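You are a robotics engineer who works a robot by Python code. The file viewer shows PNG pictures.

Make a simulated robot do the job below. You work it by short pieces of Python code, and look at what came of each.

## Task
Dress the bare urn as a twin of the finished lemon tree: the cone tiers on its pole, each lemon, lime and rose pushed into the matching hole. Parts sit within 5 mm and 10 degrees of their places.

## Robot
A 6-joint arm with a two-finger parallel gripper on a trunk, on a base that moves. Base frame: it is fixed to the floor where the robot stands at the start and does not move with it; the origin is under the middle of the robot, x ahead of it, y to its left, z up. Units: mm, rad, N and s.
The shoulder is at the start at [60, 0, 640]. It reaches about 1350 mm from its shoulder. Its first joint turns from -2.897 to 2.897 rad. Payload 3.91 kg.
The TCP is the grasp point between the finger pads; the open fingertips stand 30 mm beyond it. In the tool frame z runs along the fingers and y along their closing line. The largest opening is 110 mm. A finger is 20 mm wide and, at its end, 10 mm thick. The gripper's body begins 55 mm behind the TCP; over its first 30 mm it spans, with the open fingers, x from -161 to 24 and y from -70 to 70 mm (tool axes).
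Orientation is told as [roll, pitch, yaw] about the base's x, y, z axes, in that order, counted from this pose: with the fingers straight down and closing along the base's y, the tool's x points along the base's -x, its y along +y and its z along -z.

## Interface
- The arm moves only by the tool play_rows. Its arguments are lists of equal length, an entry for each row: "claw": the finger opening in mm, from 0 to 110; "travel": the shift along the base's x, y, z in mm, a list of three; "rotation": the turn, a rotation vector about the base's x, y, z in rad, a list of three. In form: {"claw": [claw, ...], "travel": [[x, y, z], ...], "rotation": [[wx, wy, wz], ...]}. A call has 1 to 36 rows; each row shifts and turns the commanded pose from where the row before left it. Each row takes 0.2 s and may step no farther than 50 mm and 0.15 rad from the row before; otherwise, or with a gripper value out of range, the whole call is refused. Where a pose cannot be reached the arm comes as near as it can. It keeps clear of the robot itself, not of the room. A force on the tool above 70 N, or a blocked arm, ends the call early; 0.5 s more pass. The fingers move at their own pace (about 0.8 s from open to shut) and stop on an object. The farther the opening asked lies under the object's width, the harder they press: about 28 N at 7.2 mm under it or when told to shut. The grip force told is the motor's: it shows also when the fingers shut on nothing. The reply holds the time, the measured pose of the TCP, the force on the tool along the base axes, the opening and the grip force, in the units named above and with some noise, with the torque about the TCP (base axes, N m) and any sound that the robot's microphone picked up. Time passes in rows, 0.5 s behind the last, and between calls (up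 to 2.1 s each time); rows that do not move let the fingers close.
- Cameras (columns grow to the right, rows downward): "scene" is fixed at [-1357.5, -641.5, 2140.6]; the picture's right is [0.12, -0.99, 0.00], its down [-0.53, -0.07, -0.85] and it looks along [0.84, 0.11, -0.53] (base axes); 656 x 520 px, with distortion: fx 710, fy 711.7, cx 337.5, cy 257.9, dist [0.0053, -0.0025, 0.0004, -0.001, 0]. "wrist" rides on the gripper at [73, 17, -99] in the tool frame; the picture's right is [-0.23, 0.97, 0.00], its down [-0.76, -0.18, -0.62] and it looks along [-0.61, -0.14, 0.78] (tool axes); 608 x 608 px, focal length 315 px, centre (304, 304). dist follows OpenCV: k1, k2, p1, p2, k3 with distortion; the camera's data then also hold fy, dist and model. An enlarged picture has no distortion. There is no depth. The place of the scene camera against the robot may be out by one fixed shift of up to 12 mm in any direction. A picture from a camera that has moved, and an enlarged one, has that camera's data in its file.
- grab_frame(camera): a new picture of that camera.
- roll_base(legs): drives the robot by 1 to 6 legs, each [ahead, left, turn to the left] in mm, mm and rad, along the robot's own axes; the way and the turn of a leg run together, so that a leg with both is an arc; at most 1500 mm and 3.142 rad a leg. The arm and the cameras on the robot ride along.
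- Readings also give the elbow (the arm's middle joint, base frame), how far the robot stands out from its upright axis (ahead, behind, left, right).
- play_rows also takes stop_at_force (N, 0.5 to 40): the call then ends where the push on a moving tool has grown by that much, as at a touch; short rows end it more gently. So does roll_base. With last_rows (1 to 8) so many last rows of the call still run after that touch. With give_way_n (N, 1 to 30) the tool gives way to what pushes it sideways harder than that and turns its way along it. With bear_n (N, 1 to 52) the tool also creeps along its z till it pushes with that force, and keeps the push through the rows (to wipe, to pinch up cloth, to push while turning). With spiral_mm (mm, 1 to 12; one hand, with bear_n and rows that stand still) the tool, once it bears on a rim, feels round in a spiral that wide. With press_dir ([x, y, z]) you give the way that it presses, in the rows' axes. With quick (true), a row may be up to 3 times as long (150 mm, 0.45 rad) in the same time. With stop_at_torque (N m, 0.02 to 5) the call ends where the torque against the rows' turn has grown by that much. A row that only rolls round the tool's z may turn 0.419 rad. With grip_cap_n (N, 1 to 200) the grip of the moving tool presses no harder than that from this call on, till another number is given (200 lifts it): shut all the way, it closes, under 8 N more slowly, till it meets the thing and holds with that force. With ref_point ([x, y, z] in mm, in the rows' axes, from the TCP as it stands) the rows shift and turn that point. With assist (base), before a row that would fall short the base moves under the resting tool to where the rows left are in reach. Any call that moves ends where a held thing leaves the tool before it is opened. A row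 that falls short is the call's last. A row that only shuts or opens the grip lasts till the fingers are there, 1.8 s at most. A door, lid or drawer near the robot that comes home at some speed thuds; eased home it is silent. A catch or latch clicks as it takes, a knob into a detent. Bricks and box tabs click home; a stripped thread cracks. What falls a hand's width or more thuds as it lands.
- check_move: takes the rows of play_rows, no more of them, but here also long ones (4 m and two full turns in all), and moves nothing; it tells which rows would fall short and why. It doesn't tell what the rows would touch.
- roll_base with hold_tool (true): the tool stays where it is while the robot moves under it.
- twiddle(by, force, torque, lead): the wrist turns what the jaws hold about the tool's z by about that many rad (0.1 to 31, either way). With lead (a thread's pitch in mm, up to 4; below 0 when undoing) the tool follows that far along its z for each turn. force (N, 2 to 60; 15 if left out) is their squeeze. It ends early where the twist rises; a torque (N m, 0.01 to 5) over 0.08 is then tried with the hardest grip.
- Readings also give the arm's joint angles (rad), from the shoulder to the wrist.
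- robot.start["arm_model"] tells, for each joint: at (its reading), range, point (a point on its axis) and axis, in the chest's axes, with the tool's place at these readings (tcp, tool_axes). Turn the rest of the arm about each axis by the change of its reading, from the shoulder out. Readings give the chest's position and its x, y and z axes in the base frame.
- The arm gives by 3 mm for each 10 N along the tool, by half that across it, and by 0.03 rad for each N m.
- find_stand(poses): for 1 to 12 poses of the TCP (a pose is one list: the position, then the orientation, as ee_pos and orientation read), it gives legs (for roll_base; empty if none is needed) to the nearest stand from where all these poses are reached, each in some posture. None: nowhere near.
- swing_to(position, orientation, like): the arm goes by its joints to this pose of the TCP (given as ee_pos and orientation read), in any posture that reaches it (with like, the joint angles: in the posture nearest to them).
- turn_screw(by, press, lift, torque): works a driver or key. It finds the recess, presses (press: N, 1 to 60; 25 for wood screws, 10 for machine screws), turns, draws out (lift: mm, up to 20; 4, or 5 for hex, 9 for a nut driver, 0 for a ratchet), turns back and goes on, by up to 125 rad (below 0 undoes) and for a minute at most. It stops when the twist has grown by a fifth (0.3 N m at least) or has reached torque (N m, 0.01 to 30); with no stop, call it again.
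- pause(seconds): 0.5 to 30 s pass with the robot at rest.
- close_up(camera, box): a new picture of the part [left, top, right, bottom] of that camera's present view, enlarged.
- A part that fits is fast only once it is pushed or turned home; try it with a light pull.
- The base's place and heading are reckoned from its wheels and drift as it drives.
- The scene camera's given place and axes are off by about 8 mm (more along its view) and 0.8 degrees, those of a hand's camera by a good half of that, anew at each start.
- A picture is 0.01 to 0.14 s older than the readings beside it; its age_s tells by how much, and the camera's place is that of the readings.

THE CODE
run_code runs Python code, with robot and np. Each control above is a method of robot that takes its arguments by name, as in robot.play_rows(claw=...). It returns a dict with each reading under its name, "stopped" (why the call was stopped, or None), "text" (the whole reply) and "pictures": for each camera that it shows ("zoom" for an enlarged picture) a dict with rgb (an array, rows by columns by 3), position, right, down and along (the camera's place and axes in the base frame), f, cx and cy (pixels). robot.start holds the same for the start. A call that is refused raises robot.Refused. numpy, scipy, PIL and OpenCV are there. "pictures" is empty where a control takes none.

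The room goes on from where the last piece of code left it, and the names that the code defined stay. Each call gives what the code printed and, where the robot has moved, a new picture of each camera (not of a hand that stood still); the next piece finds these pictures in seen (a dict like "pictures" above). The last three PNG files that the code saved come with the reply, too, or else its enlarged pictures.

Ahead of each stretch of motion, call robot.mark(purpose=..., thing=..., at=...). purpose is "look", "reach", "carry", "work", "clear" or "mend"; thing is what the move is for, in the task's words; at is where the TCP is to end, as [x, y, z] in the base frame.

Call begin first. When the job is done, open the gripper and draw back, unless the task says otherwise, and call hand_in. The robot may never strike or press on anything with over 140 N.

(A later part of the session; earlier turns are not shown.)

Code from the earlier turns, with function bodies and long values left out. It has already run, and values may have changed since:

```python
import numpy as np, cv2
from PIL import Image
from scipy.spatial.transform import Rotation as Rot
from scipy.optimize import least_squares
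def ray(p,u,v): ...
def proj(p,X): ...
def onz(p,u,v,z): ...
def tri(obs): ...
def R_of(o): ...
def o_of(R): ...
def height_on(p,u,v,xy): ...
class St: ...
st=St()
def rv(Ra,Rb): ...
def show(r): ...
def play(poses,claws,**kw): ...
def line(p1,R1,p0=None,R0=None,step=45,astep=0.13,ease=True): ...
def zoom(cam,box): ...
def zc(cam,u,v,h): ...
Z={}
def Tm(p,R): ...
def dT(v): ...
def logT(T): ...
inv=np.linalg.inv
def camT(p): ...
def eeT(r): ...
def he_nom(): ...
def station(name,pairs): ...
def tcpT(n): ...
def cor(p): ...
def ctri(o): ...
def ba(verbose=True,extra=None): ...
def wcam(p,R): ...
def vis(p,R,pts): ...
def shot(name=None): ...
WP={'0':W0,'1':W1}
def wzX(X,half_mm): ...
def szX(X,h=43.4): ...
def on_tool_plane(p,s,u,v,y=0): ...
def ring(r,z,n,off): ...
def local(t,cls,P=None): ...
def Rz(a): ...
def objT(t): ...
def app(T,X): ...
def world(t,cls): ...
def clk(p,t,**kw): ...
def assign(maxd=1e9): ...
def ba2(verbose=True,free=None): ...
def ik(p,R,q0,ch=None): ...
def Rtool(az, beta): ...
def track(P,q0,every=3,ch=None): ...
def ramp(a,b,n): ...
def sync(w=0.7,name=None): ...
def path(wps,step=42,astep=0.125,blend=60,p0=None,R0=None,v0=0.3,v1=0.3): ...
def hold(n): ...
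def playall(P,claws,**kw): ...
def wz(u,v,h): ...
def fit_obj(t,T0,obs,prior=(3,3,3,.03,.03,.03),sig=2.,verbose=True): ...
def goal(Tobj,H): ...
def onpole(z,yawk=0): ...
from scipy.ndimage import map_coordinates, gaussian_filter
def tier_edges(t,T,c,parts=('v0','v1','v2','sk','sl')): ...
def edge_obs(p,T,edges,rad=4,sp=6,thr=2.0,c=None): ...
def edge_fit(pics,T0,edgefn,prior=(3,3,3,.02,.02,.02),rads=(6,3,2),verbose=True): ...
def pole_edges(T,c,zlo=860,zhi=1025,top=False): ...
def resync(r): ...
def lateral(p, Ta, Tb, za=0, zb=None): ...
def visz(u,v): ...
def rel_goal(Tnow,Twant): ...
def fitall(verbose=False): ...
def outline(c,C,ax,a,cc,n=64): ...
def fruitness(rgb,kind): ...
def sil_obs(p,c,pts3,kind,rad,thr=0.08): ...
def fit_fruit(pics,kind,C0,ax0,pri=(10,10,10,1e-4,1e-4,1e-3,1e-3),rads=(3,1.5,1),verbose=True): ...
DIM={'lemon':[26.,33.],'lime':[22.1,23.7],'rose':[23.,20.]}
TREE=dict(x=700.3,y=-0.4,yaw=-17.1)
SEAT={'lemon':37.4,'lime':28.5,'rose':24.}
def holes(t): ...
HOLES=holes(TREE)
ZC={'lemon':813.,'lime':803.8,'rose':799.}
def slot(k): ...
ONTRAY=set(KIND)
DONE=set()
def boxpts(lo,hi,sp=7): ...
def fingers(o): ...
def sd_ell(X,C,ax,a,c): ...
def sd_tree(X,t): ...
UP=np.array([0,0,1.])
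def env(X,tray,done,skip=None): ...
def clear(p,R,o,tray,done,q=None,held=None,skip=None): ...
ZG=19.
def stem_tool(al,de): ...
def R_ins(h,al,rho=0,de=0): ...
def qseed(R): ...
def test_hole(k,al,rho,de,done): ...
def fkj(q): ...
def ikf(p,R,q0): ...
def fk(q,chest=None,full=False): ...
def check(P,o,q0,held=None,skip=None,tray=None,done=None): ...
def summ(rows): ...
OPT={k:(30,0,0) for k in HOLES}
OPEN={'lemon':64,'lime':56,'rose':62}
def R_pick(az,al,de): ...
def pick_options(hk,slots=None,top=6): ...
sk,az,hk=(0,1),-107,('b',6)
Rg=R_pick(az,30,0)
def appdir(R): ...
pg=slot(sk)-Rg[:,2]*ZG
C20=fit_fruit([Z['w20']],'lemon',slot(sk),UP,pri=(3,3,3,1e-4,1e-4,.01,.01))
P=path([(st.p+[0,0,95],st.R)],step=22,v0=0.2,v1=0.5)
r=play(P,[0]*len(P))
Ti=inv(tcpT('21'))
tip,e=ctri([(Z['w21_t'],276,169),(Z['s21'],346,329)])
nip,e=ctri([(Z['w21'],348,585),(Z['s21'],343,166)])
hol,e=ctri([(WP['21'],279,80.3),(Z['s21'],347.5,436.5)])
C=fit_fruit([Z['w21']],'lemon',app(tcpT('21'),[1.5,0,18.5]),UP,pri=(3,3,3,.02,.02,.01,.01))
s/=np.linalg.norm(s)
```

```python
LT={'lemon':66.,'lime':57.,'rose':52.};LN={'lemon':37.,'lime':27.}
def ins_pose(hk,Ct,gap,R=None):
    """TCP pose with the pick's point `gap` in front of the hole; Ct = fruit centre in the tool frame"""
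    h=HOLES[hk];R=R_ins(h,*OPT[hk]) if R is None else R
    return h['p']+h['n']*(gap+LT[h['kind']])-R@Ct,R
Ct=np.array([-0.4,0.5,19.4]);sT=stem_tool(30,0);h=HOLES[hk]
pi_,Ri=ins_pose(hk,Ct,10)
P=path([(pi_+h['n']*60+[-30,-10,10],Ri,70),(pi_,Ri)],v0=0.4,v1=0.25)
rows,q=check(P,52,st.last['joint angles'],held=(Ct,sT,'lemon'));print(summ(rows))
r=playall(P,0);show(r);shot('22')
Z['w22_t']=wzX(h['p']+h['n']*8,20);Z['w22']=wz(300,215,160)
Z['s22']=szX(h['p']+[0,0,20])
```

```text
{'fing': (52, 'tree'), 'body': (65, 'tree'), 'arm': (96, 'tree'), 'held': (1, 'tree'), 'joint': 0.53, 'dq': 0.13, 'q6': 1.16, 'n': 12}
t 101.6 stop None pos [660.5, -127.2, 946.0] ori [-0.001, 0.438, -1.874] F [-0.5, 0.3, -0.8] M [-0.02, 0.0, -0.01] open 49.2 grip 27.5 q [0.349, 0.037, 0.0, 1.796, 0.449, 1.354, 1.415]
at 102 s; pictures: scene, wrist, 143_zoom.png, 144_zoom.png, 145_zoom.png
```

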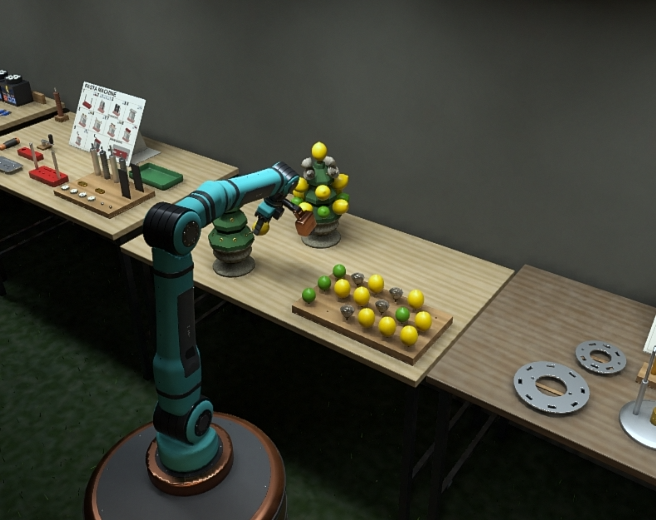

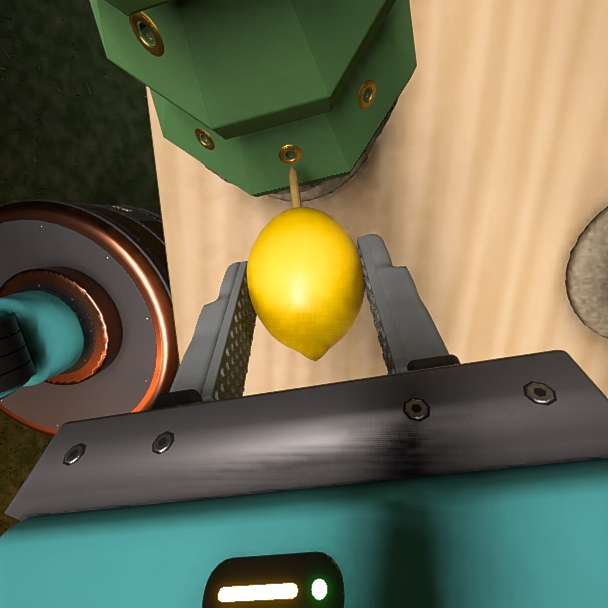

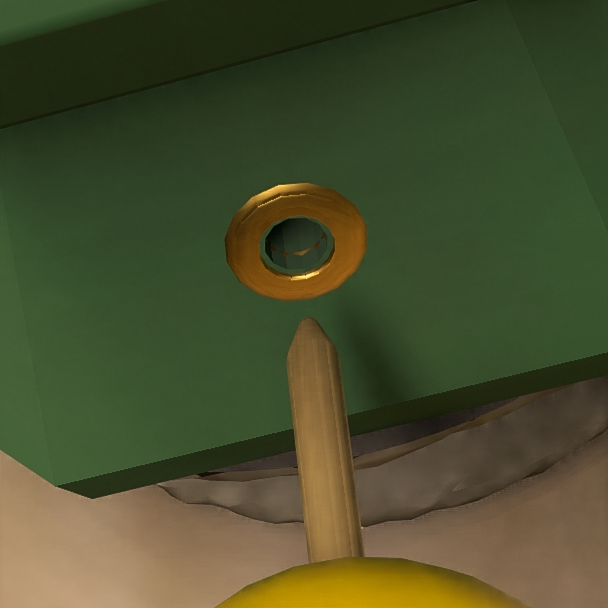

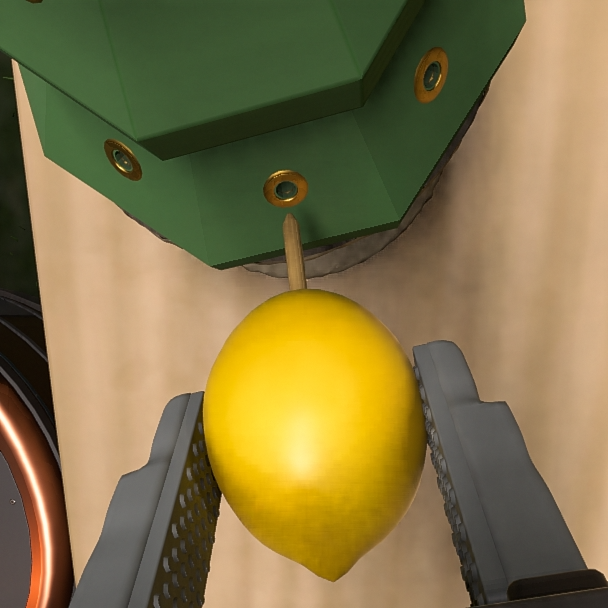

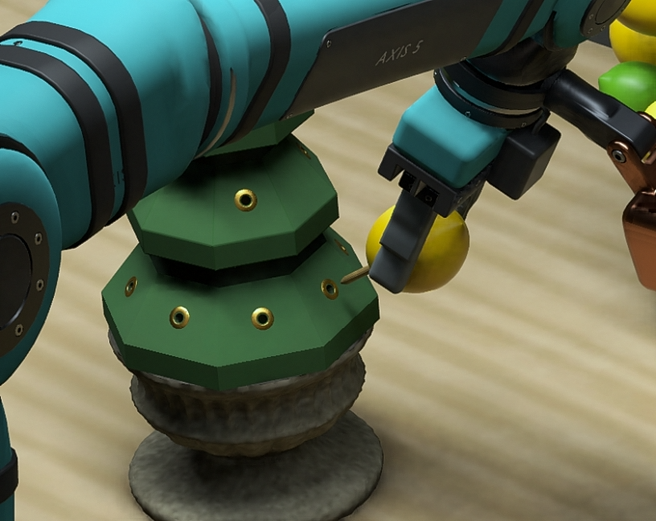

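```python
from scipy import ndimage as ndi
def warm(p):
    x=gaussian_filter(p['rgb'].astype(float),(1,1,0))+2;return (x[...,0]-x[...,1])/(x[...,0]+x[...,1])
def find_ring(p,X,n,thr=0.0):
    c=cor(p);uv=proj(c,X);mm=(X-c['position'])@c['along']/c['f'];m=warm(p)>thr
    e1=np.cross(n,[0.1,0.2,1.]);e1/=np.linalg.norm(e1);e2=np.cross(n,e1);t=np.linspace(0,2*np.pi,48,endpoint=False);U=np.outer(np.cos(t),e1)+np.outer(np.sin(t),e2)
    w=np.clip(warm(p),-0.08,0.08);best=None
    A=proj(c,X+U*5.4)-uv;B=proj(c,X+U*7.8)-uv;g=np.arange(-4/mm,4/mm,0.2/mm)
    dx,dy=np.meshgrid(g,g);sm=lambda Q:map_coordinates(w,[uv[1]+dy[...,None]+Q[:,1],uv[0]+dx[...,None]+Q[:,0]],order=1,mode='nearest').mean(-1)
    sc=sm(A)-sm(B);i=np.unravel_index(np.argmax(sc),sc.shape);u0=uv+[dx[i],dy[i]]
    D=proj(c,X+U*6.5)-uv;ss=np.linspace(0.75,1.25,51);pts=[]
    for d in D:
        q=u0+ss[:,None]*d;pr=map_coordinates(w,[q[:,1],q[:,0]],order=1,mode='nearest');gr=pr[:-4]-pr[4:];j=np.argmax(gr)
        if gr[j]>0.03: ww=np.clip(gr-0.6*gr[j],0,None)*(abs(np.arange(len(gr))-j)<6);pts.append((d,(ww@ss[2:-2])/ww.sum()))
    Dm=np.array([a for a,b in pts]);Q=u0+Dm*np.array([b for a,b in pts])[:,None];N=Dm/np.linalg.norm(Dm,axis=1)[:,None]
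    s=least_squares(lambda x:((u0+x[:2]+Dm*x[2]-Q)*N).sum(1),[0,0,1.],loss='cauchy',f_scale=1)
    return u0+s.x[:2],len(pts),s.x[2]*6.5
def find_tip(p,Xt,s,thr=0.0):
    c=cor(p);a,b=proj(c,np.array([Xt,Xt-s*10]));d=(a-b)/np.linalg.norm(a-b);n=np.array([-d[1],d[0]]);mm=(Xt-c['position'])@c['along']/c['f']
    x=gaussian_filter(p['rgb'].astype(float),(.8,.8,0));w=np.clip(warm(p),-0.06,0.06)
    samp=lambda q:map_coordinates(w,[q[...,1],q[...,0]],order=1,mode='nearest')
    offs=np.arange(-6/mm,6/mm,0.5);ls=np.linspace(0.55,1.1,8)*np.linalg.norm(a-b);hw=2.5/mm
    prof=lambda o:samp(a-ls[:,None,None]*d+(offs[None,:,None]+o)*n).mean(0)
    sc=np.minimum(prof(hw-2)-prof(hw+3),prof(-hw+2)-prof(-hw-3))+prof(0)*0.5;j=np.argmax(sc);ww=np.clip(sc-sc[j]+0.01,0,None)*(abs(offs-offs[j])<6);o=(ww@offs)/ww.sum()
    ts=np.arange(-np.linalg.norm(a-b)*0.7,5/mm,0.5);pr=samp(a+o*n+ts[:,None,None]*d+np.array([-2,0,2])[None,:,None]*n).mean(1)
    lo=np.where(pr<-0.0)[0];t=ts[lo[0]] if len(lo) else np.nan
    return a+o*n+t*d
def on_ray(p,uv,X):
    o,d=ray(cor(p),*uv);return o+d*((X-o)@d)
def draw(p,marks,name):
    im=np.ascontiguousarray(p['rgb'].copy())
    for uv,col in marks:
        if np.all(np.isfinite(uv)): cv2.drawMarker(im,(int(round(uv[0])),int(round(uv[1]))),col,cv2.MARKER_CROSS,14,1)
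    Image.fromarray(im).save(name)
def measure(p,hk,Ct,sT,save='m.png'):
    h=HOLES[hk];T=tcpT(p['stn']);Xt=app(T,Ct+sT*LT[h['kind']]);s=T[:3,:3]@sT;c=cor(p)
    ur,nn,rad=find_ring(p,h['p'],h['n']);ut=find_tip(p,Xt,s)
    H=on_ray(p,ur,h['p']);Tp=on_ray(p,ut,Xt);d=Tp-H;gap=d@h['n'];lat=d-gap*h['n']
    print('ring',ur,nn,'rad %.2f'%rad,'hole shift',H-h['p'],'| tip',ut,'tip shift (tool)',T[:3,:3].T@(Tp-Xt),'| gap %.1f lateral'%gap,lat,'axis err %.1f deg'%np.degrees(np.arccos(min(1,-s@h['n']))))
    if save: draw(p,[(ur,(255,0,0)),(ut,(255,0,0)),(proj(c,h['p']),(0,160,255)),(proj(c,Xt),(0,160,255))],save)
    return gap,lat,H,Tp
gap,lat,H,Tp=measure(Z['w22_t'],hk,Ct,sT)
print('tip tri',ctri([(Z['w22_t'],309,317),(Z['s22'],341.5,281.5)]),Tp)
for k,uv in {('b',5):(329.5,288),('b',4):(262,318),('b',3):(179.5,317),('m',3):(245.5,200)}.items(): print(k,proj(cor(Z['s22']),HOLES[k]['p']),uv)
```

```text
ring [296.2 244.2] 48 rad 6.41 hole shift [-0.2 -0.6 -0.1] | tip [305.9 317.2] tip shift (tool) [0.  0.1 0. ] | gap 9.8 lateral [0.3 0.6 0.9] axis err 0.1 deg
tip tri (array([680. , -67.7, 891.2]), [0.3, 0.3]) [679.7 -67.7 890.1]
('b', 5) [263.4 320.1] (329.5, 288)
('b', 4) [179.9 319.2] (262, 318)
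('b', 3) [131.4 288. ] (179.5, 317)
('m', 3) [150.8 180.1] (245.5, 200)
at 102 s; pictures: m.png
```

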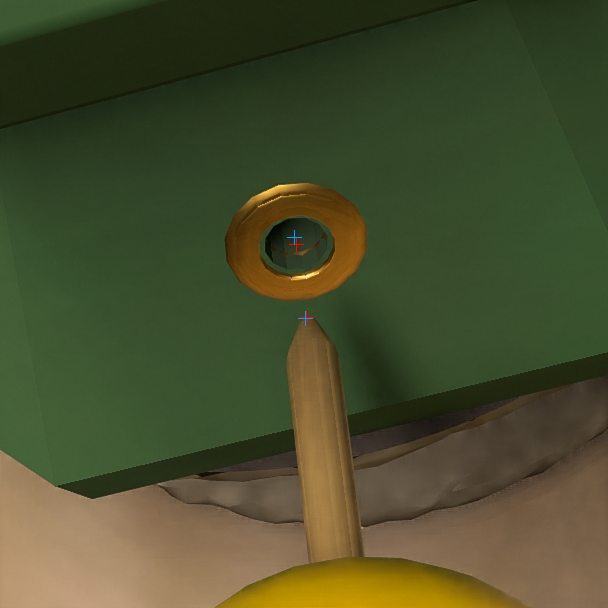

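```python
def depth(hk,Ct,r=None):
    T=tcpT(st.stn) if r is None else eeT(r);h=HOLES[hk];return float((app(T,Ct)-h['p'])@h['n'])
robot.mark(purpose='work',thing='lemon',at=(st.p-h['n']*38.4).tolist())
n=h['n'];a=st.p-lat-n*3;trav=gap+LT['lemon']-SEAT['lemon']
P=[(a,st.R)]+line(st.p-lat-n*(trav+1.0),st.R,a,st.R,step=3.5,ease=False)
r=play(P,[0]*len(P),stop_at_force=6);show(r);print(r['text'][-250:]);shot('23')
print('centre from hole',depth(hk,Ct),'push',np.array(r['ft_force'])@n)
Z['w23']=wz(300,235,140);Z['s23']=szX(h['p']+[0,0,20])
```

```text
t 104.4 stop None pos [670.2, -95.3, 922.3] ori [-0.003, 0.438, -1.874] F [-0.1, -0.2, -0.5] M [0.02, 0.01, 0.02] open 49.2 grip 27.4 q [0.298, 0.044, 0.0, 1.831, 0.457, 1.293, 1.442]
nts allow a turn about the tool's z of: [1.571, -4.363]
robot x, y, heading: [-0.1, 0.2, 0.006]
stands out: [723.0, 305.0, 305.0, 305.0]
chest position: [61.0, -0.4, 640.0]
chest axes: [[1.0, 0.0, -0.0032], [0.0, 1.0, 0.0006], [0.0032, -0.0006, 1.0]]
centre from hole 36.34884829054934 push -0.10611388442594069
at 104 s; pictures: scene, wrist, 149_zoom.png, 150_zoom.png
```

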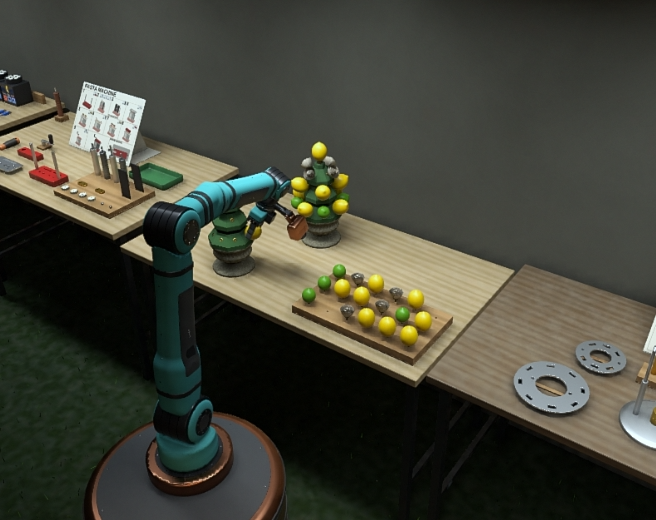

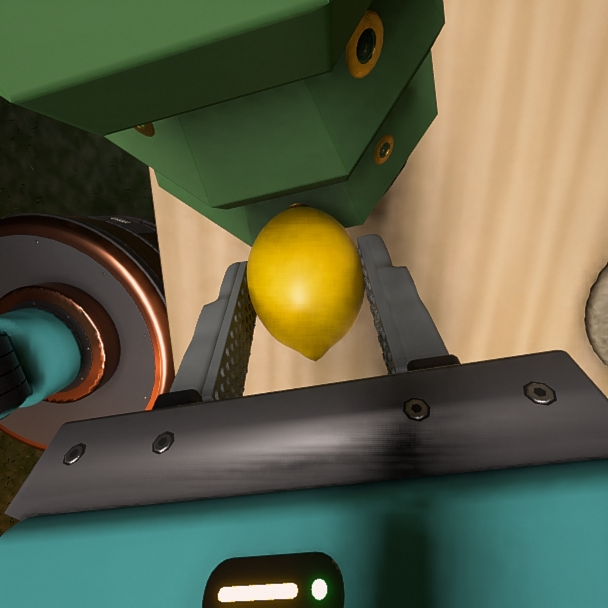

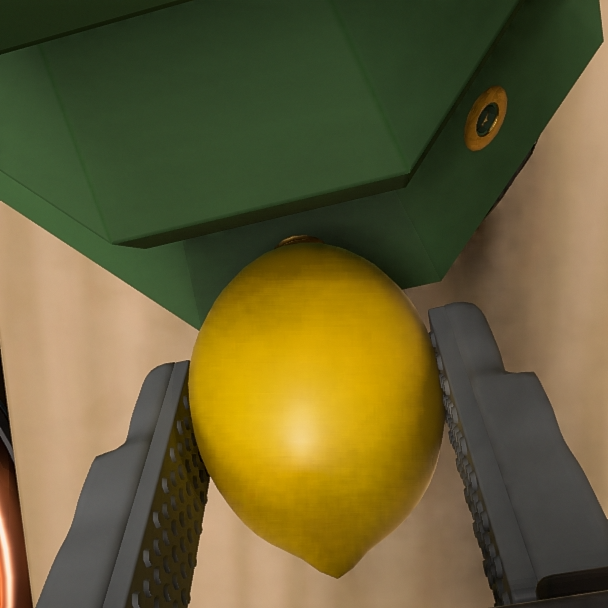

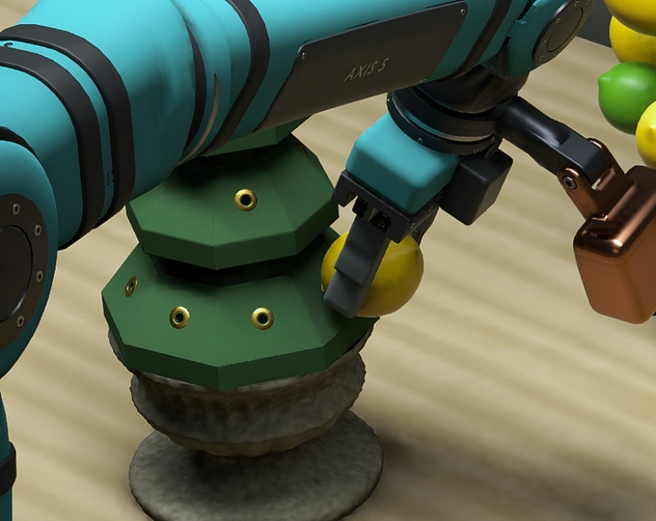

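```python
P=line(st.p-n*7,st.R,step=0.8,ease=False)
r=play(P,[0]*len(P),stop_at_force=6);show(r);print(r['text'][-200:]);shot('24')
print('centre from hole',depth(hk,Ct),'push',np.array(r['ft_force'])@n)
Z['w24']=wz(300,235,140);Z['s24']=szX(h['p']+[0,0,20])
```

```text
t 106.0 stop stopped in row 6: the force on the tool changed by as much as was asked; the commanded pose now lies on the row's line, as far along as the tool got pos [669.7, -94.6, 921.2] ori [-0.001, 0.437, -1.874] F [0.6, -2.0, 0.2] M [-0.02, -0.06, -0.04] open 49.2 grip 27.7 q [0.295, 0.044, 0.0, 1.833, 0.456, 1.29, 1.445]
1], [-0.0001, 1.0, 0.0008], [0.0031, -0.0008, 1.0]]
stopped in row 6: the force on the tool changed by as much as was asked; the commanded pose now lies on the row's line, as far along as the tool got
centre from hole 35.51184369806757 push 1.5360766511381254
at 106 s; pictures: scene, wrist, 154_zoom.png, 155_zoom.png
```

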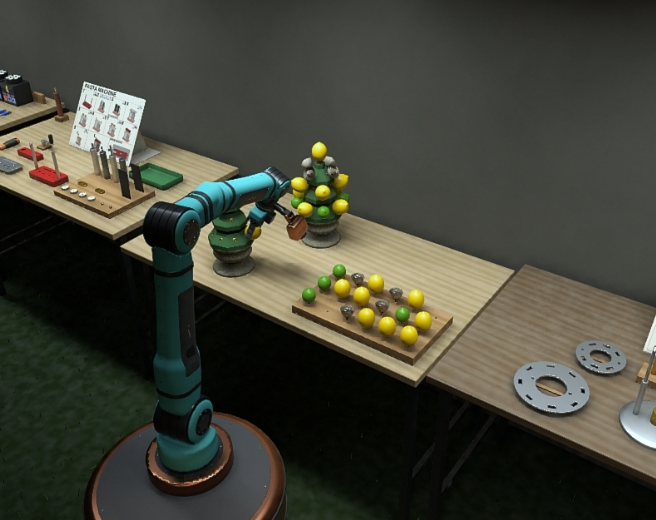

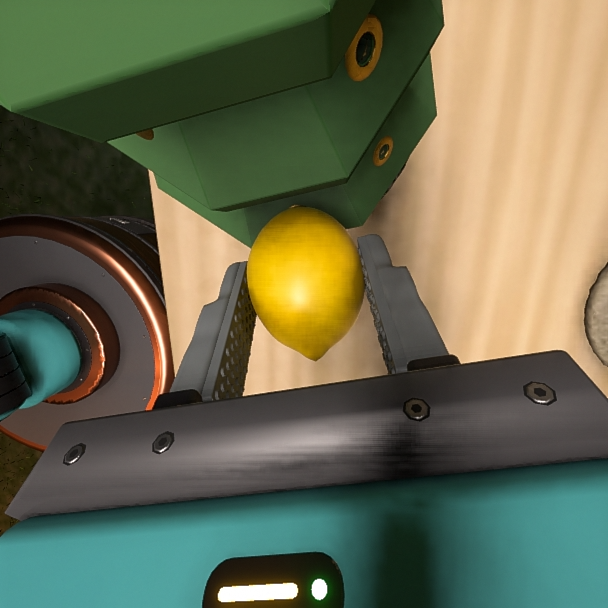

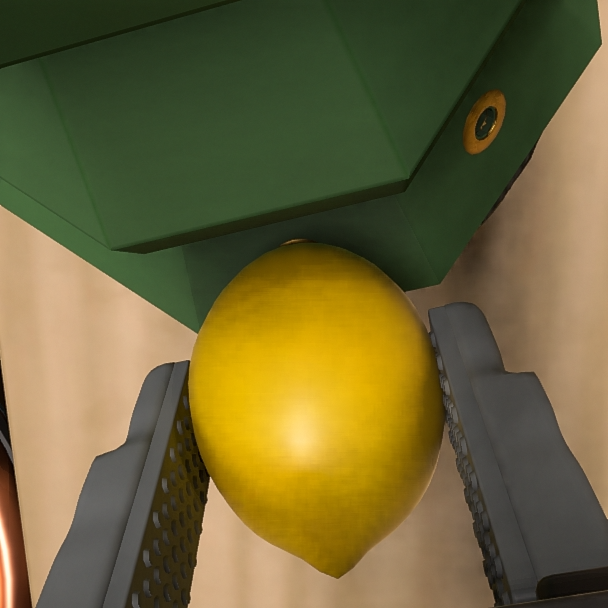

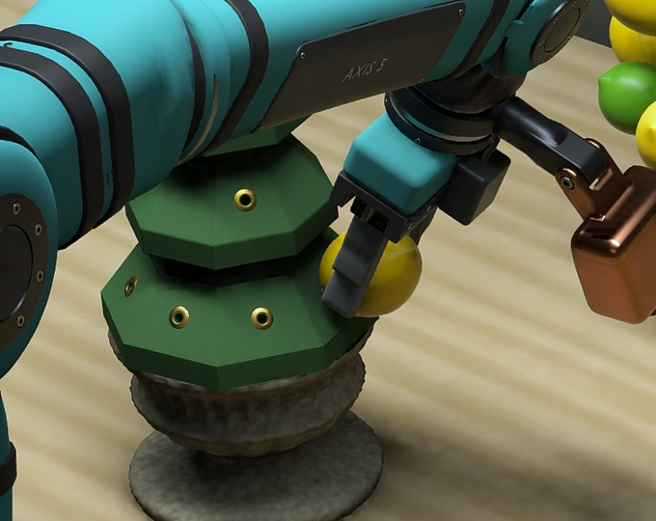

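```python
SEAT.update(lemon=35.,lime=26.)
import itertools,time
def slerp(Ra,Rb,t): return Rot.from_rotvec(rv(Ra,Rb)*t).as_matrix()@Ra
VIA=[np.array(v,float) for v in itertools.product([430,500,570,640,720,800],[-300,-200,-100,0,100,190],[960,1030,1100,1170,1240])]
def transit(p0,R0,A,B,end,o,q0,held=None,skip=None,need=24,v0=0.3,v1=0.25,bl=(45,45),tray=None,done=None,maxtry=400):
    """p0 -> A -> (vias) -> B -> end; A,B,end are poses"""
    cands=[[]]+[[v] for v in VIA]
    cands+=[[a,b] for a in VIA for b in VIA if a[2]==b[2] and 60<np.linalg.norm(a-b)<330 and np.linalg.norm(a-A[0])<np.linalg.norm(b-A[0])]
    def L(c): X=np.array([A[0]]+c+[B[0]]);return np.linalg.norm(np.diff(X,axis=0),axis=1).sum()+15*len(c)
    cands=[c for c in cands if all(np.hypot(v[0]-TREE['x'],v[1]-TREE['y'])>150 or v[2]>1120 for v in c)]
    one=sorted([c for c in cands if len(c)<2],key=L);two=sorted([c for c in cands if len(c)==2],key=L)
    cands=sorted(one[:110]+two[:maxtry*3:3],key=L);best=None
    for c in cands:
        X=np.array([A[0]]+c+[B[0]]);s=np.r_[0,np.cumsum(np.linalg.norm(np.diff(X,axis=0),axis=1))];s/=s[-1]
        W=[(*A,bl[0])]+[(v,slerp(A[1],B[1],s[i+1]),130) for i,v in enumerate(c)]+[(*B,bl[1]),end]
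        P=path(W,p0=p0,R0=R0,v0=v0,v1=v1);q=np.array(q0,float);worst=99;os_=np.broadcast_to(o,len(P))
        for i,(p,R) in enumerate(P):
            q2,m=ikf(p,R,q);dq=abs(q2-q).max();q=q2
            if m<0.03 or dq>0.42: worst=-99;break
            near=min(np.linalg.norm(p-p0),np.linalg.norm(p-end[0]));nd=np.interp(near,[45,130],[0,need])
            cl=clear(p,R,os_[i],ONTRAY if tray is None else tray,DONE if done is None else done,q,held,skip)
            worst=min(worst,cl[0][0]-nd,cl[1][0]-max(nd,10),cl[2][0]-max(nd,20),cl[3][0]-nd if near>45 else 99)
            if worst<0 and best is not None and worst<best[0]: break
        if best is None or worst>best[0]: best=(worst,P,c)
        if worst>=0: break
    return best
def retreat(p,R,n,d=62):
    v=n-R[:,2];return p+v/np.linalg.norm(v)*d
def plan_pick(hk,sk,az,n_out):
    al,rho,de=OPT[hk];Rg=R_pick(az,al,de);pg=slot(sk)-Rg[:,2]*ZG
    w,P,c=transit(st.p,st.R,(retreat(st.p,st.R,n_out,75),st.R),(pg+appdir(Rg)*95,Rg),(pg,Rg),62,st.last['joint angles'])
    print('to tray: margin',w,'via',c,summ(check(P,62,st.last['joint angles'])[0]));return w,P
def plan_carry(hk,Ct,p0,R0,q0,tray=None):
    h=HOLES[hk];al,rho,de=OPT[hk];sT=stem_tool(al,de);pi_,Ri=ins_pose(hk,Ct,9)
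    B=pi_+h['n']*(22 if hk[1]==7 else 45)-Ri[:,2]*(35 if hk[1]==7 else 15)
    w,P,c=transit(p0,R0,(p0+[0,0,125],R0),(B,Ri),(pi_,Ri),2*DIM[h['kind']][0],q0,held=(Ct,sT,h['kind']),bl=(70,40),v0=0.15,tray=tray)
    print('to tree: margin',w,'via',c,summ(check(P,2*DIM[h['kind']][0],q0,held=(Ct,sT,h['kind']),tray=tray)[0]));return w,P
DONE.add(hk);prev=hk;sync(0.8)
hk=('b',5)
for x in pick_options(hk): print(x)
```

```text
actual-commanded [ 0.2 -0.6  0.3] [ 0.4 -0.1  0.7]
(np.float64(6.8), (0, 0), -152, {'fing': (17, 'trayfruit'), 'body': (28, 'trayfruit'), 'arm': (72, 'trayfruit'), 'held': (999, ''), 'joint': 0.4, 'dq': 0.75, 'q6': 1.39, 'n': 2})
(np.float64(6.9), (1, 0), -152, {'fing': (17, 'trayfruit'), 'body': (28, 'trayfruit'), 'arm': (72, 'trayfruit'), 'held': (999, ''), 'joint': 0.38, 'dq': 0.59, 'q6': 1.41, 'n': 2})
(np.float64(7.4), (2, 0), -152, {'fing': (19, 'tray'), 'body': (58, 'model'), 'arm': (45, 'model'), 'held': (999, ''), 'joint': 0.35, 'dq': 0.42, 'q6': 1.46, 'n': 2})
(np.float64(8.3), (0, 0), -162, {'fing': (19, 'tray'), 'body': (26, 'trayfruit'), 'arm': (66, 'trayfruit'), 'held': (999, ''), 'joint': 0.34, 'dq': 0.72, 'q6': 1.44, 'n': 2})
(np.float64(8.3), (0, 0), -142, {'fing': (16, 'trayfruit'), 'body': (34, 'trayfruit'), 'arm': (78, 'trayfruit'), 'held': (999, ''), 'joint': 0.46, 'dq': 0.78, 'q6': 1.33, 'n': 2})
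(np.float64(8.4), (1, 0), -162, {'fing': (17, 'trayfruit'), 'body': (26, 'trayfruit'), 'arm': (66, 'trayfruit'), 'held': (999, ''), 'joint': 0.32, 'dq': 0.56, 'q6': 1.47, 'n': 2})
at 106 s; pictures: none, as the robot has not moved
```

```python
def go_pick(hk,sk,az,prev):
    kind=HOLES[hk]['kind'];pk=HOLES[prev]['kind'];w,P=plan_pick(hk,sk,az,HOLES[prev]['n']);assert w>=0
    o1={'lemon':61,'lime':53,'rose':58}[pk]
    robot.mark(purpose='clear',thing=pk,at=P[3][0].tolist())
    play(hold(2),[o1,o1])
    robot.mark(purpose='reach',thing=kind,at=P[-1][0].tolist())
    cl=[o1]*4+list(ramp(o1,OPEN[kind],4))+[OPEN[kind]]*(len(P)-8)
    r=playall(P,cl);show(r);shot();assert not r['stopped']
    Z['g']=wzX(slot(sk),45);T=tcpT(st.stn);Cn=app(inv(T),slot(sk));print('slot in tool',Cn)
    if kind!='rose':
        C=fit_fruit([Z['g']],kind,slot(sk),UP,pri=(1.5,1.5,1.5,1e-4,1e-4,.3,.3))[0];Cm=app(inv(T),C);print('seen in tool',Cm)
    else: Cm=Cn
    return Cn,Cm
def go_carry(hk,sk,Cn,dy):
    h=HOLES[hk];kind=h['kind'];al,rho,de=OPT[hk];sT=stem_tool(al,de)
    Ct=np.array([Cn[0],0.3,Cn[2]]);p0=st.p+st.R[:,1]*dy
    w,P=plan_carry(hk,Ct,p0,st.R,st.last['joint angles'],tray=ONTRAY-{sk});assert w>=0
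    robot.mark(purpose='carry',thing=kind,at=(P[-1][0]-h['n']*40).tolist())
    if abs(dy)>0.05: play([(p0,st.R),(p0,st.R)],[st.claw,0]);r=st.last
    else: r=play(hold(1),[0])
    show(r);assert r['opening']>25
    r=playall(P,0);show(r);ONTRAY.discard(sk);shot();assert not r['stopped']
    Z['f']=wz(300,215,160);Z['t']=wzX(h['p']+h['n']*8,20)
    return Ct,sT,measure(Z['t'],hk,Ct,sT)
sk=(0,0);Cn,Cm=go_pick(hk,sk,-152,prev)
Z['s']=szX([700,-20,930],46)
```

```text
to tray: margin 3.0 via [] {'fing': (3, 'fruit'), 'body': (28, 'trayfruit'), 'arm': (68, 'tree'), 'held': (999, ''), 'joint': 0.47, 'dq': 0.09, 'q6': 1.31, 'n': 16}
t 110.6 stop None pos [477.1, -303.5, 819.2] ori [-0.008, -0.524, -2.652] F [0.3, -0.7, -0.6] M [0.0, -0.02, -0.02] open 55.9 grip 0.0 q [0.468, 0.037, 0.0, 2.051, -0.426, 1.391, 2.334]
slot in tool [-0.3  0.5 18.7]
lime [ 469.1 -309.6  802.6] ax [0.0, -0.0, 1.0] a 22.12 c 23.70 n [23] med 0.40
seen in tool [-0.2  1.2 19.7]
at 111 s; pictures: scene, wrist, 160_zoom.png, 161_zoom.png
```

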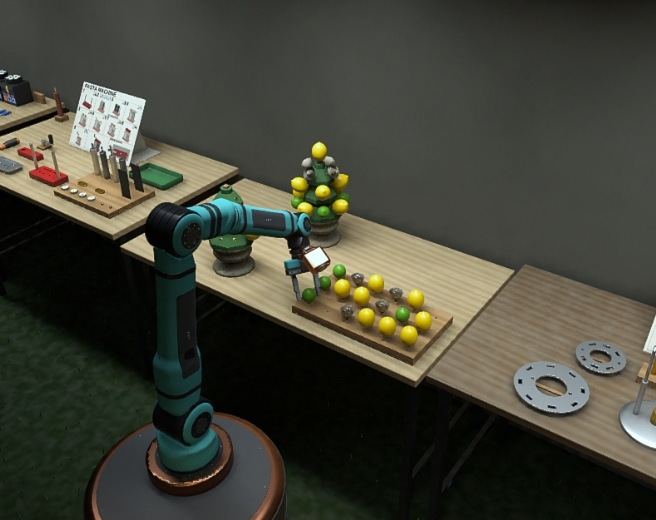

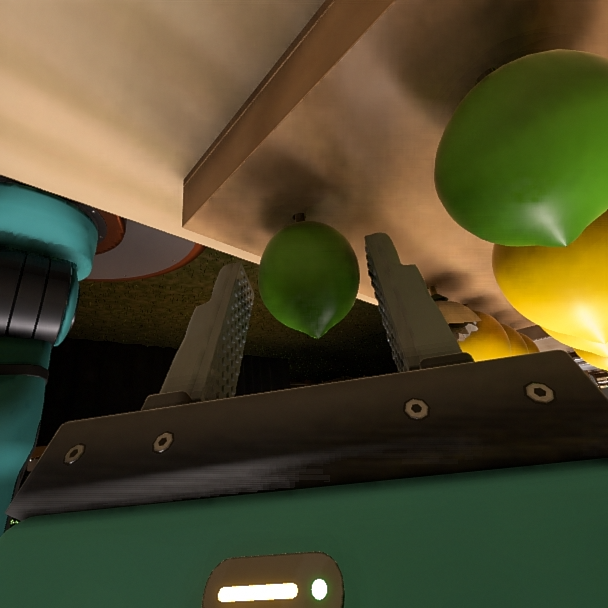

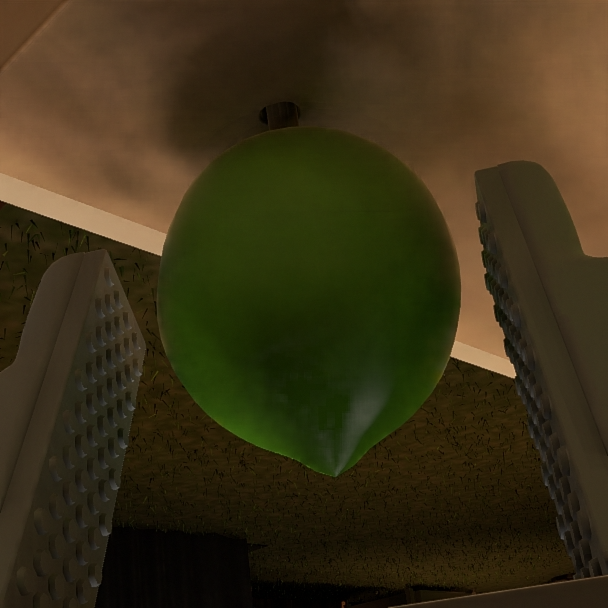

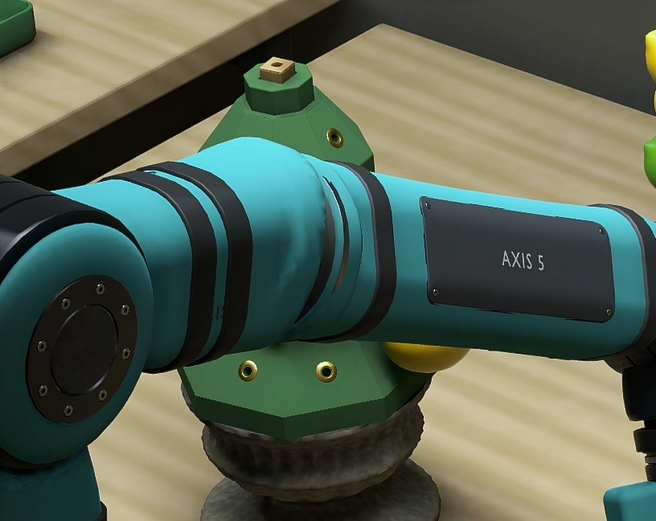

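```python
LT['lime']=58.3;SEAT['lime']=27.3
Ct,sT,(gap,lat,H,Tp)=go_carry(hk,sk,Cn,0)
Z['s']=szX(HOLES[hk]['p']+[0,0,20])
Image.fromarray(Z['s']['rgb']).save('s.png');Image.fromarray(Z['f']['rgb']).save('f.png')
```

```text
to tree: margin 23.0 via [] {'fing': (23, 'trayfruit'), 'body': (34, 'trayfruit'), 'arm': (77, 'trayfruit'), 'held': (-16, 'tray'), 'joint': 0.46, 'dq': 0.1, 'q6': 0.98, 'n': 14}
t 111.7 stop None pos [477.6, -303.3, 819.0] ori [-0.008, -0.524, -2.65] F [0.9, -0.4, 1.7] M [-0.03, -0.08, -0.01] open 39.3 grip 27.4 q [0.468, 0.038, 0.0, 2.051, -0.426, 1.391, 2.334]
t 115.8 stop None pos [590.1, -57.9, 938.9] ori [0.004, 0.431, -2.652] F [-0.3, 0.6, -0.6] M [0.0, 0.01, -0.01] open 39.1 grip 26.9 q [0.213, -0.208, 0.0, 2.051, 0.328, 0.983, 2.299]
ring [286.4 234.6] 48 rad 6.39 hole shift [-0.4  0.6  0.1] | tip [311.2 302. ] tip shift (tool) [0.7 0.3 0.2] | gap 7.8 lateral [ 0.5 -1.2 -0.1] axis err 0.3 deg
at 116 s; pictures: scene, wrist, m.png, s.png, f.png
```

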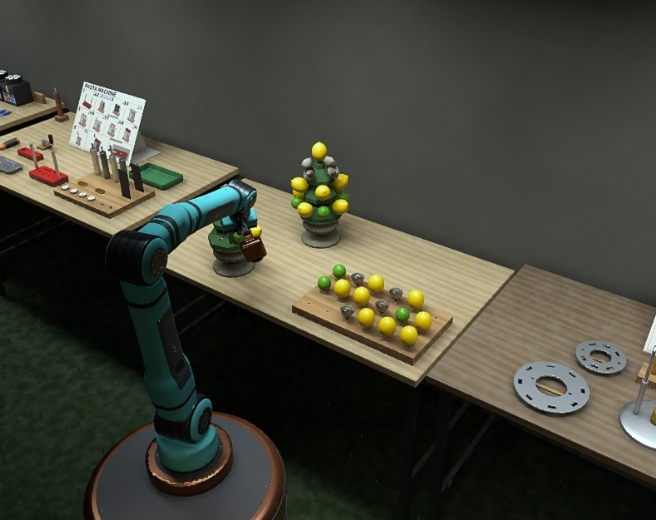

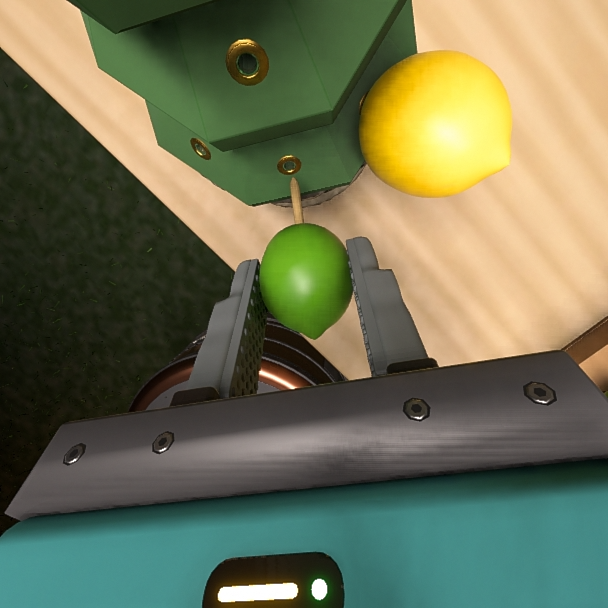

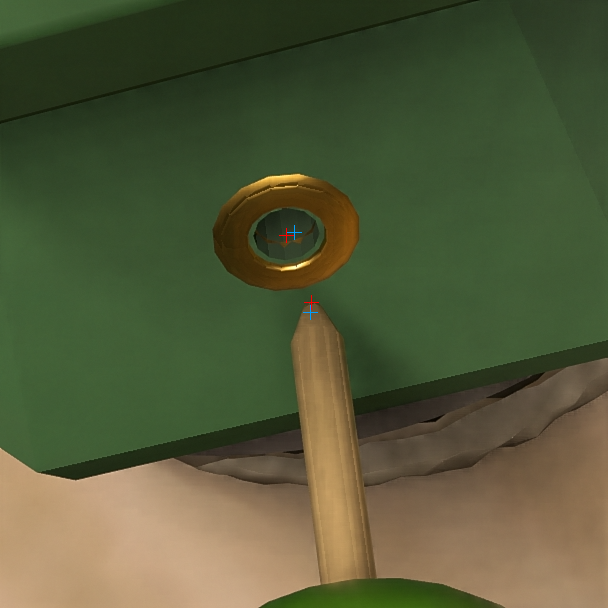

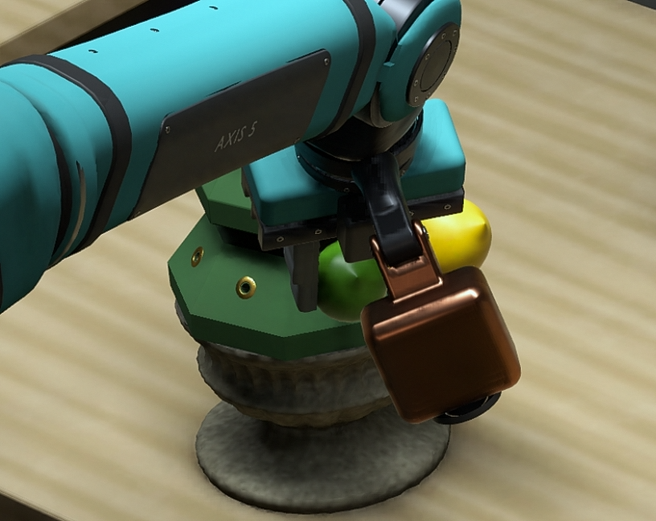

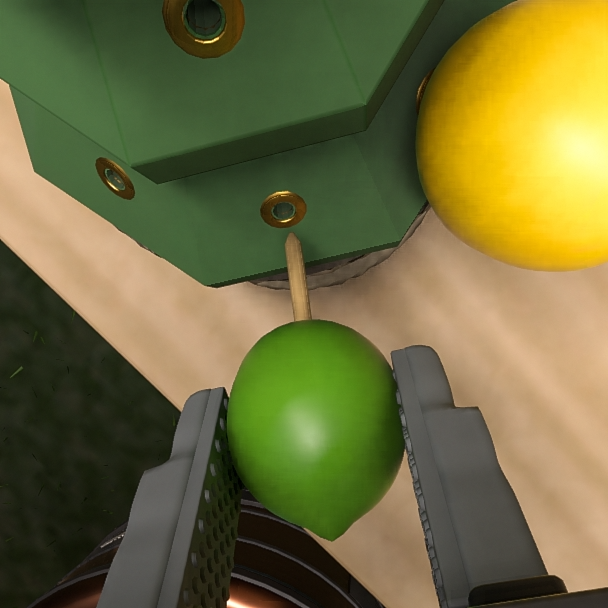

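```python
def seat_check(p,k,verbose=True):
    h=HOLES[k];kind=h['kind'];C0=h['p']+h['n']*SEAT[kind]
    C=fit_fruit([p],kind,C0,h['n'],pri=(2,2,2,.02,.02,.2,.2),verbose=False);d=C[0]-C0
    print(k,'seat off: along %.1f lateral'%(d@h['n']),d-(d@h['n'])*h['n']);return d
print('nipple pred',proj(cor(WP[st.stn]),HOLES['b',6]['p']+HOLES['b',6]['n']*72),'seen (510,162)');seat_check(WP[st.stn],('b',6))
def go_insert(hk,Ct,gap,lat,over=2.2,f=6):
    h=HOLES[hk];n=h['n'];kind=h['kind'];trav=gap+LT[kind]-SEAT[kind];b=st.p-lat
    robot.mark(purpose='work',thing=kind,at=(b-n*trav).tolist())
    ds=[2.5]+list(np.linspace(2.5,trav-3.5,9)[1:])+list(np.linspace(trav-3.5,trav+over,6)[1:])
    r=play([(b-n*d,st.R) for d in ds],[0]*len(ds),stop_at_force=f);show(r);shot()
    F=np.array(r['ft_force']);print('centre from hole %.1f (seat %.1f) push %.1f'%(depth(hk,Ct),SEAT[kind],F@n),'side',F-(F@n)*n)
    if r['stopped']: sync(0.6)
    return r
r=go_insert(hk,Ct,gap,lat)
Z['f2']=wz(300,215,160)
```

```text
nipple pred [512.8 156.8] seen (510,162)
('b', 6) seat off: along -0.1 lateral [-1.4  0.4 -0.1]
t 119.1 stop stopped in row 14: the force on the tool changed by as much as was asked; the commanded pose now lies on the row's line, as far along as the tool got pos [618.1, -44.0, 916.8] ori [0.007, 0.432, -2.653] F [-0.7, -2.7, 1.7] M [-0.1, 0.01, -0.11] open 37.9 grip 27.4 q [0.171, -0.161, 0.0, 2.049, 0.321, 0.922, 2.33]
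centre from hole 28.1 (seat 27.3) push 2.5 side [ 1.1 -1.7  0.3]
actual-commanded [ 0.1 -0.  -0.1] [ 1.5 -0.6  0.6]
at 119 s; pictures: scene, wrist, 172_zoom.png
```

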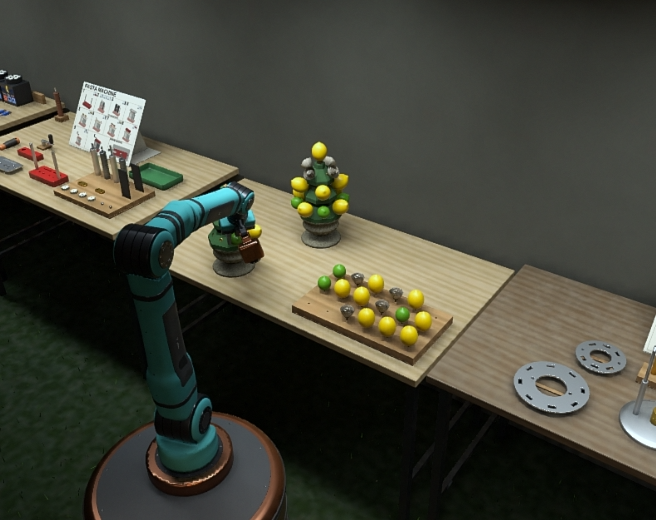

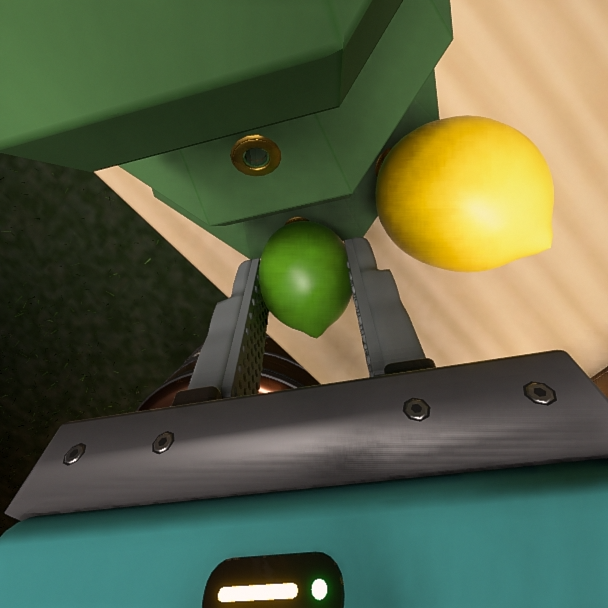

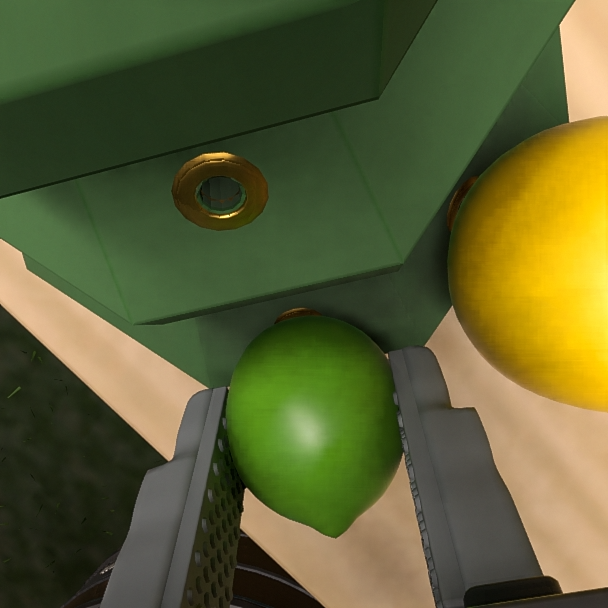

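```python
DONE.add(hk);prev=hk;SEAT['lime']=28.;LT['lime']=59.
hk=('b',7)
for x in pick_options(hk): print(x)
for o in [(30,-5,-30),(30,-12,-30),(30,-10,-35),(30,-15,-25)]: print(o,test_hole(hk,*o,DONE))
```

```text
(np.float64(7.1), (1, 0), -62, {'fing': (10, 'tray'), 'body': (66, 'trayfruit'), 'arm': (93, 'trayfruit'), 'held': (999, ''), 'joint': 0.39, 'dq': 0.87, 'q6': 0.64, 'n': 2})
(np.float64(8.6), (1, 0), -72, {'fing': (10, 'tray'), 'body': (71, 'tray'), 'arm': (97, 'trayfruit'), 'held': (999, ''), 'joint': 0.41, 'dq': 0.85, 'q6': 0.72, 'n': 2})
(np.float64(8.6), (1, 0), -52, {'fing': (10, 'tray'), 'body': (60, 'trayfruit'), 'arm': (88, 'trayfruit'), 'held': (999, ''), 'joint': 0.38, 'dq': 0.93, 'q6': 0.57, 'n': 2})
(np.float64(8.7), (2, 0), -72, {'fing': (10, 'tray'), 'body': (20, 'trayfruit'), 'arm': (65, 'trayfruit'), 'held': (999, ''), 'joint': 0.57, 'dq': 0.76, 'q6': 0.74, 'n': 2})
(np.float64(10.1), (1, 0), -82, {'fing': (10, 'tray'), 'body': (71, 'tray'), 'arm': (100, 'trayfruit'), 'held': (999, ''), 'joint': 0.44, 'dq': 0.83, 'q6': 0.82, 'n': 2})
(np.float64(10.1), (1, 0), -42, {'fing': (10, 'tray'), 'body': (51, 'trayfruit'), 'arm': (82, 'trayfruit'), 'held': (999, ''), 'joint': 0.37, 'dq': 0.98, 'q6': 0.52, 'n': 2})
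(30, -5, -30) ([(1, 'fruit'), (23, 'tree'), (48, 'model')], 0.25, [0.25, 0.32, 1.4, 0.29, 1.75, 1.42])
(30, -12, -30) ([(1, 'fruit'), (16, 'tree'), (44, 'model')], 0.2, [0.24, 0.35, 1.37, 0.26, 1.81, 1.54])
(30, -10, -35) ([(0, 'tree'), (14, 'tree'), (45, 'model')], 0.22, [0.25, 0.34, 1.38, 0.27, 1.79, 1.59])
(30, -15, -25) ([(0, 'fruit'), (19, 'tree'), (42, 'model')], 0.18, [0.24, 0.36, 1.36, 0.25, 1.83, 1.5])
at 119 s; pictures: none, as the robot has not moved
```

```python
OPT['b',7]=(30,-2,-31);print(test_hole(hk,*OPT[hk],DONE))
REL={'lemon':60,'lime':51,'rose':58}
def go_pick(hk,sk,az,prev):
    kind=HOLES[hk]['kind'];pk=HOLES[prev]['kind'];al,rho,de=OPT[hk];Rg=R_pick(az,al,de);pg=slot(sk)-Rg[:,2]*ZG;o1=REL[pk]
    n=HOLES[prev]['n'];A=retreat(st.p,st.R,n*(0.4 if prev[1]==7 else 1),75)
    w,P,c=transit(st.p,st.R,(A,st.R),(pg+appdir(Rg)*95,Rg),(pg,Rg),min(o1,OPEN[kind]),st.last['joint angles'])
    cl=[o1]*4+list(ramp(o1,OPEN[kind],2))+[OPEN[kind]]*(len(P)-6)
    print('to tray: margin',w,'via',c,summ(check(P,cl,st.last['joint angles'])[0]));assert w>=0
    robot.mark(purpose='clear',thing=pk,at=P[3][0].tolist())
    play(hold(1),[o1])
    robot.mark(purpose='reach',thing=kind,at=P[-1][0].tolist())
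    r=playall(P,cl);show(r);shot();assert not r['stopped']
    Z['g']=wzX(slot(sk),45);T=tcpT(st.stn);Cn=app(inv(T),slot(sk));print('slot in tool',Cn)
    Cm=Cn
    if kind!='rose':
        try:
            C=fit_fruit([Z['g']],kind,slot(sk),UP,pri=(1.5,1.5,1.5,1e-4,1e-4,.3,.3))[0];Cm=app(inv(T),C);print('seen in tool',Cm)
        except Exception as e: print('no fit',e)
    return Cn,Cm
sk=(1,0);Cn,Cm=go_pick(hk,sk,-62,prev)
```

```text
([(1, 'fruit'), (24, 'tree'), (50, 'model')], 0.28, [0.26, 0.32, 1.41, 0.31, 1.73, 1.39])
to tray: margin 2.0 via [] {'fing': (3, 'fruit'), 'body': (30, 'tree'), 'arm': (60, 'tree'), 'held': (999, ''), 'joint': 0.39, 'dq': 0.1, 'q6': 0.64, 'n': 16}
t 124.1 stop None pos [539.4, -340.4, 821.2] ori [0.282, -0.439, -1.689] F [-0.7, 0.2, -0.1] M [0.0, 0.04, -0.01] open 55.7 grip 0.1 q [0.525, -0.079, 0.0, 2.175, -0.452, 0.646, 1.408]
slot in tool [-0.5  0.3 19.3]
lime [ 543.9 -348.7  803.5] ax [0.0, -0.0, 1.0] a 22.36 c 23.72 n [25] med 0.38
seen in tool [-0.   0.3 19.2]
at 124 s; pictures: scene, wrist, 177_zoom.png
```

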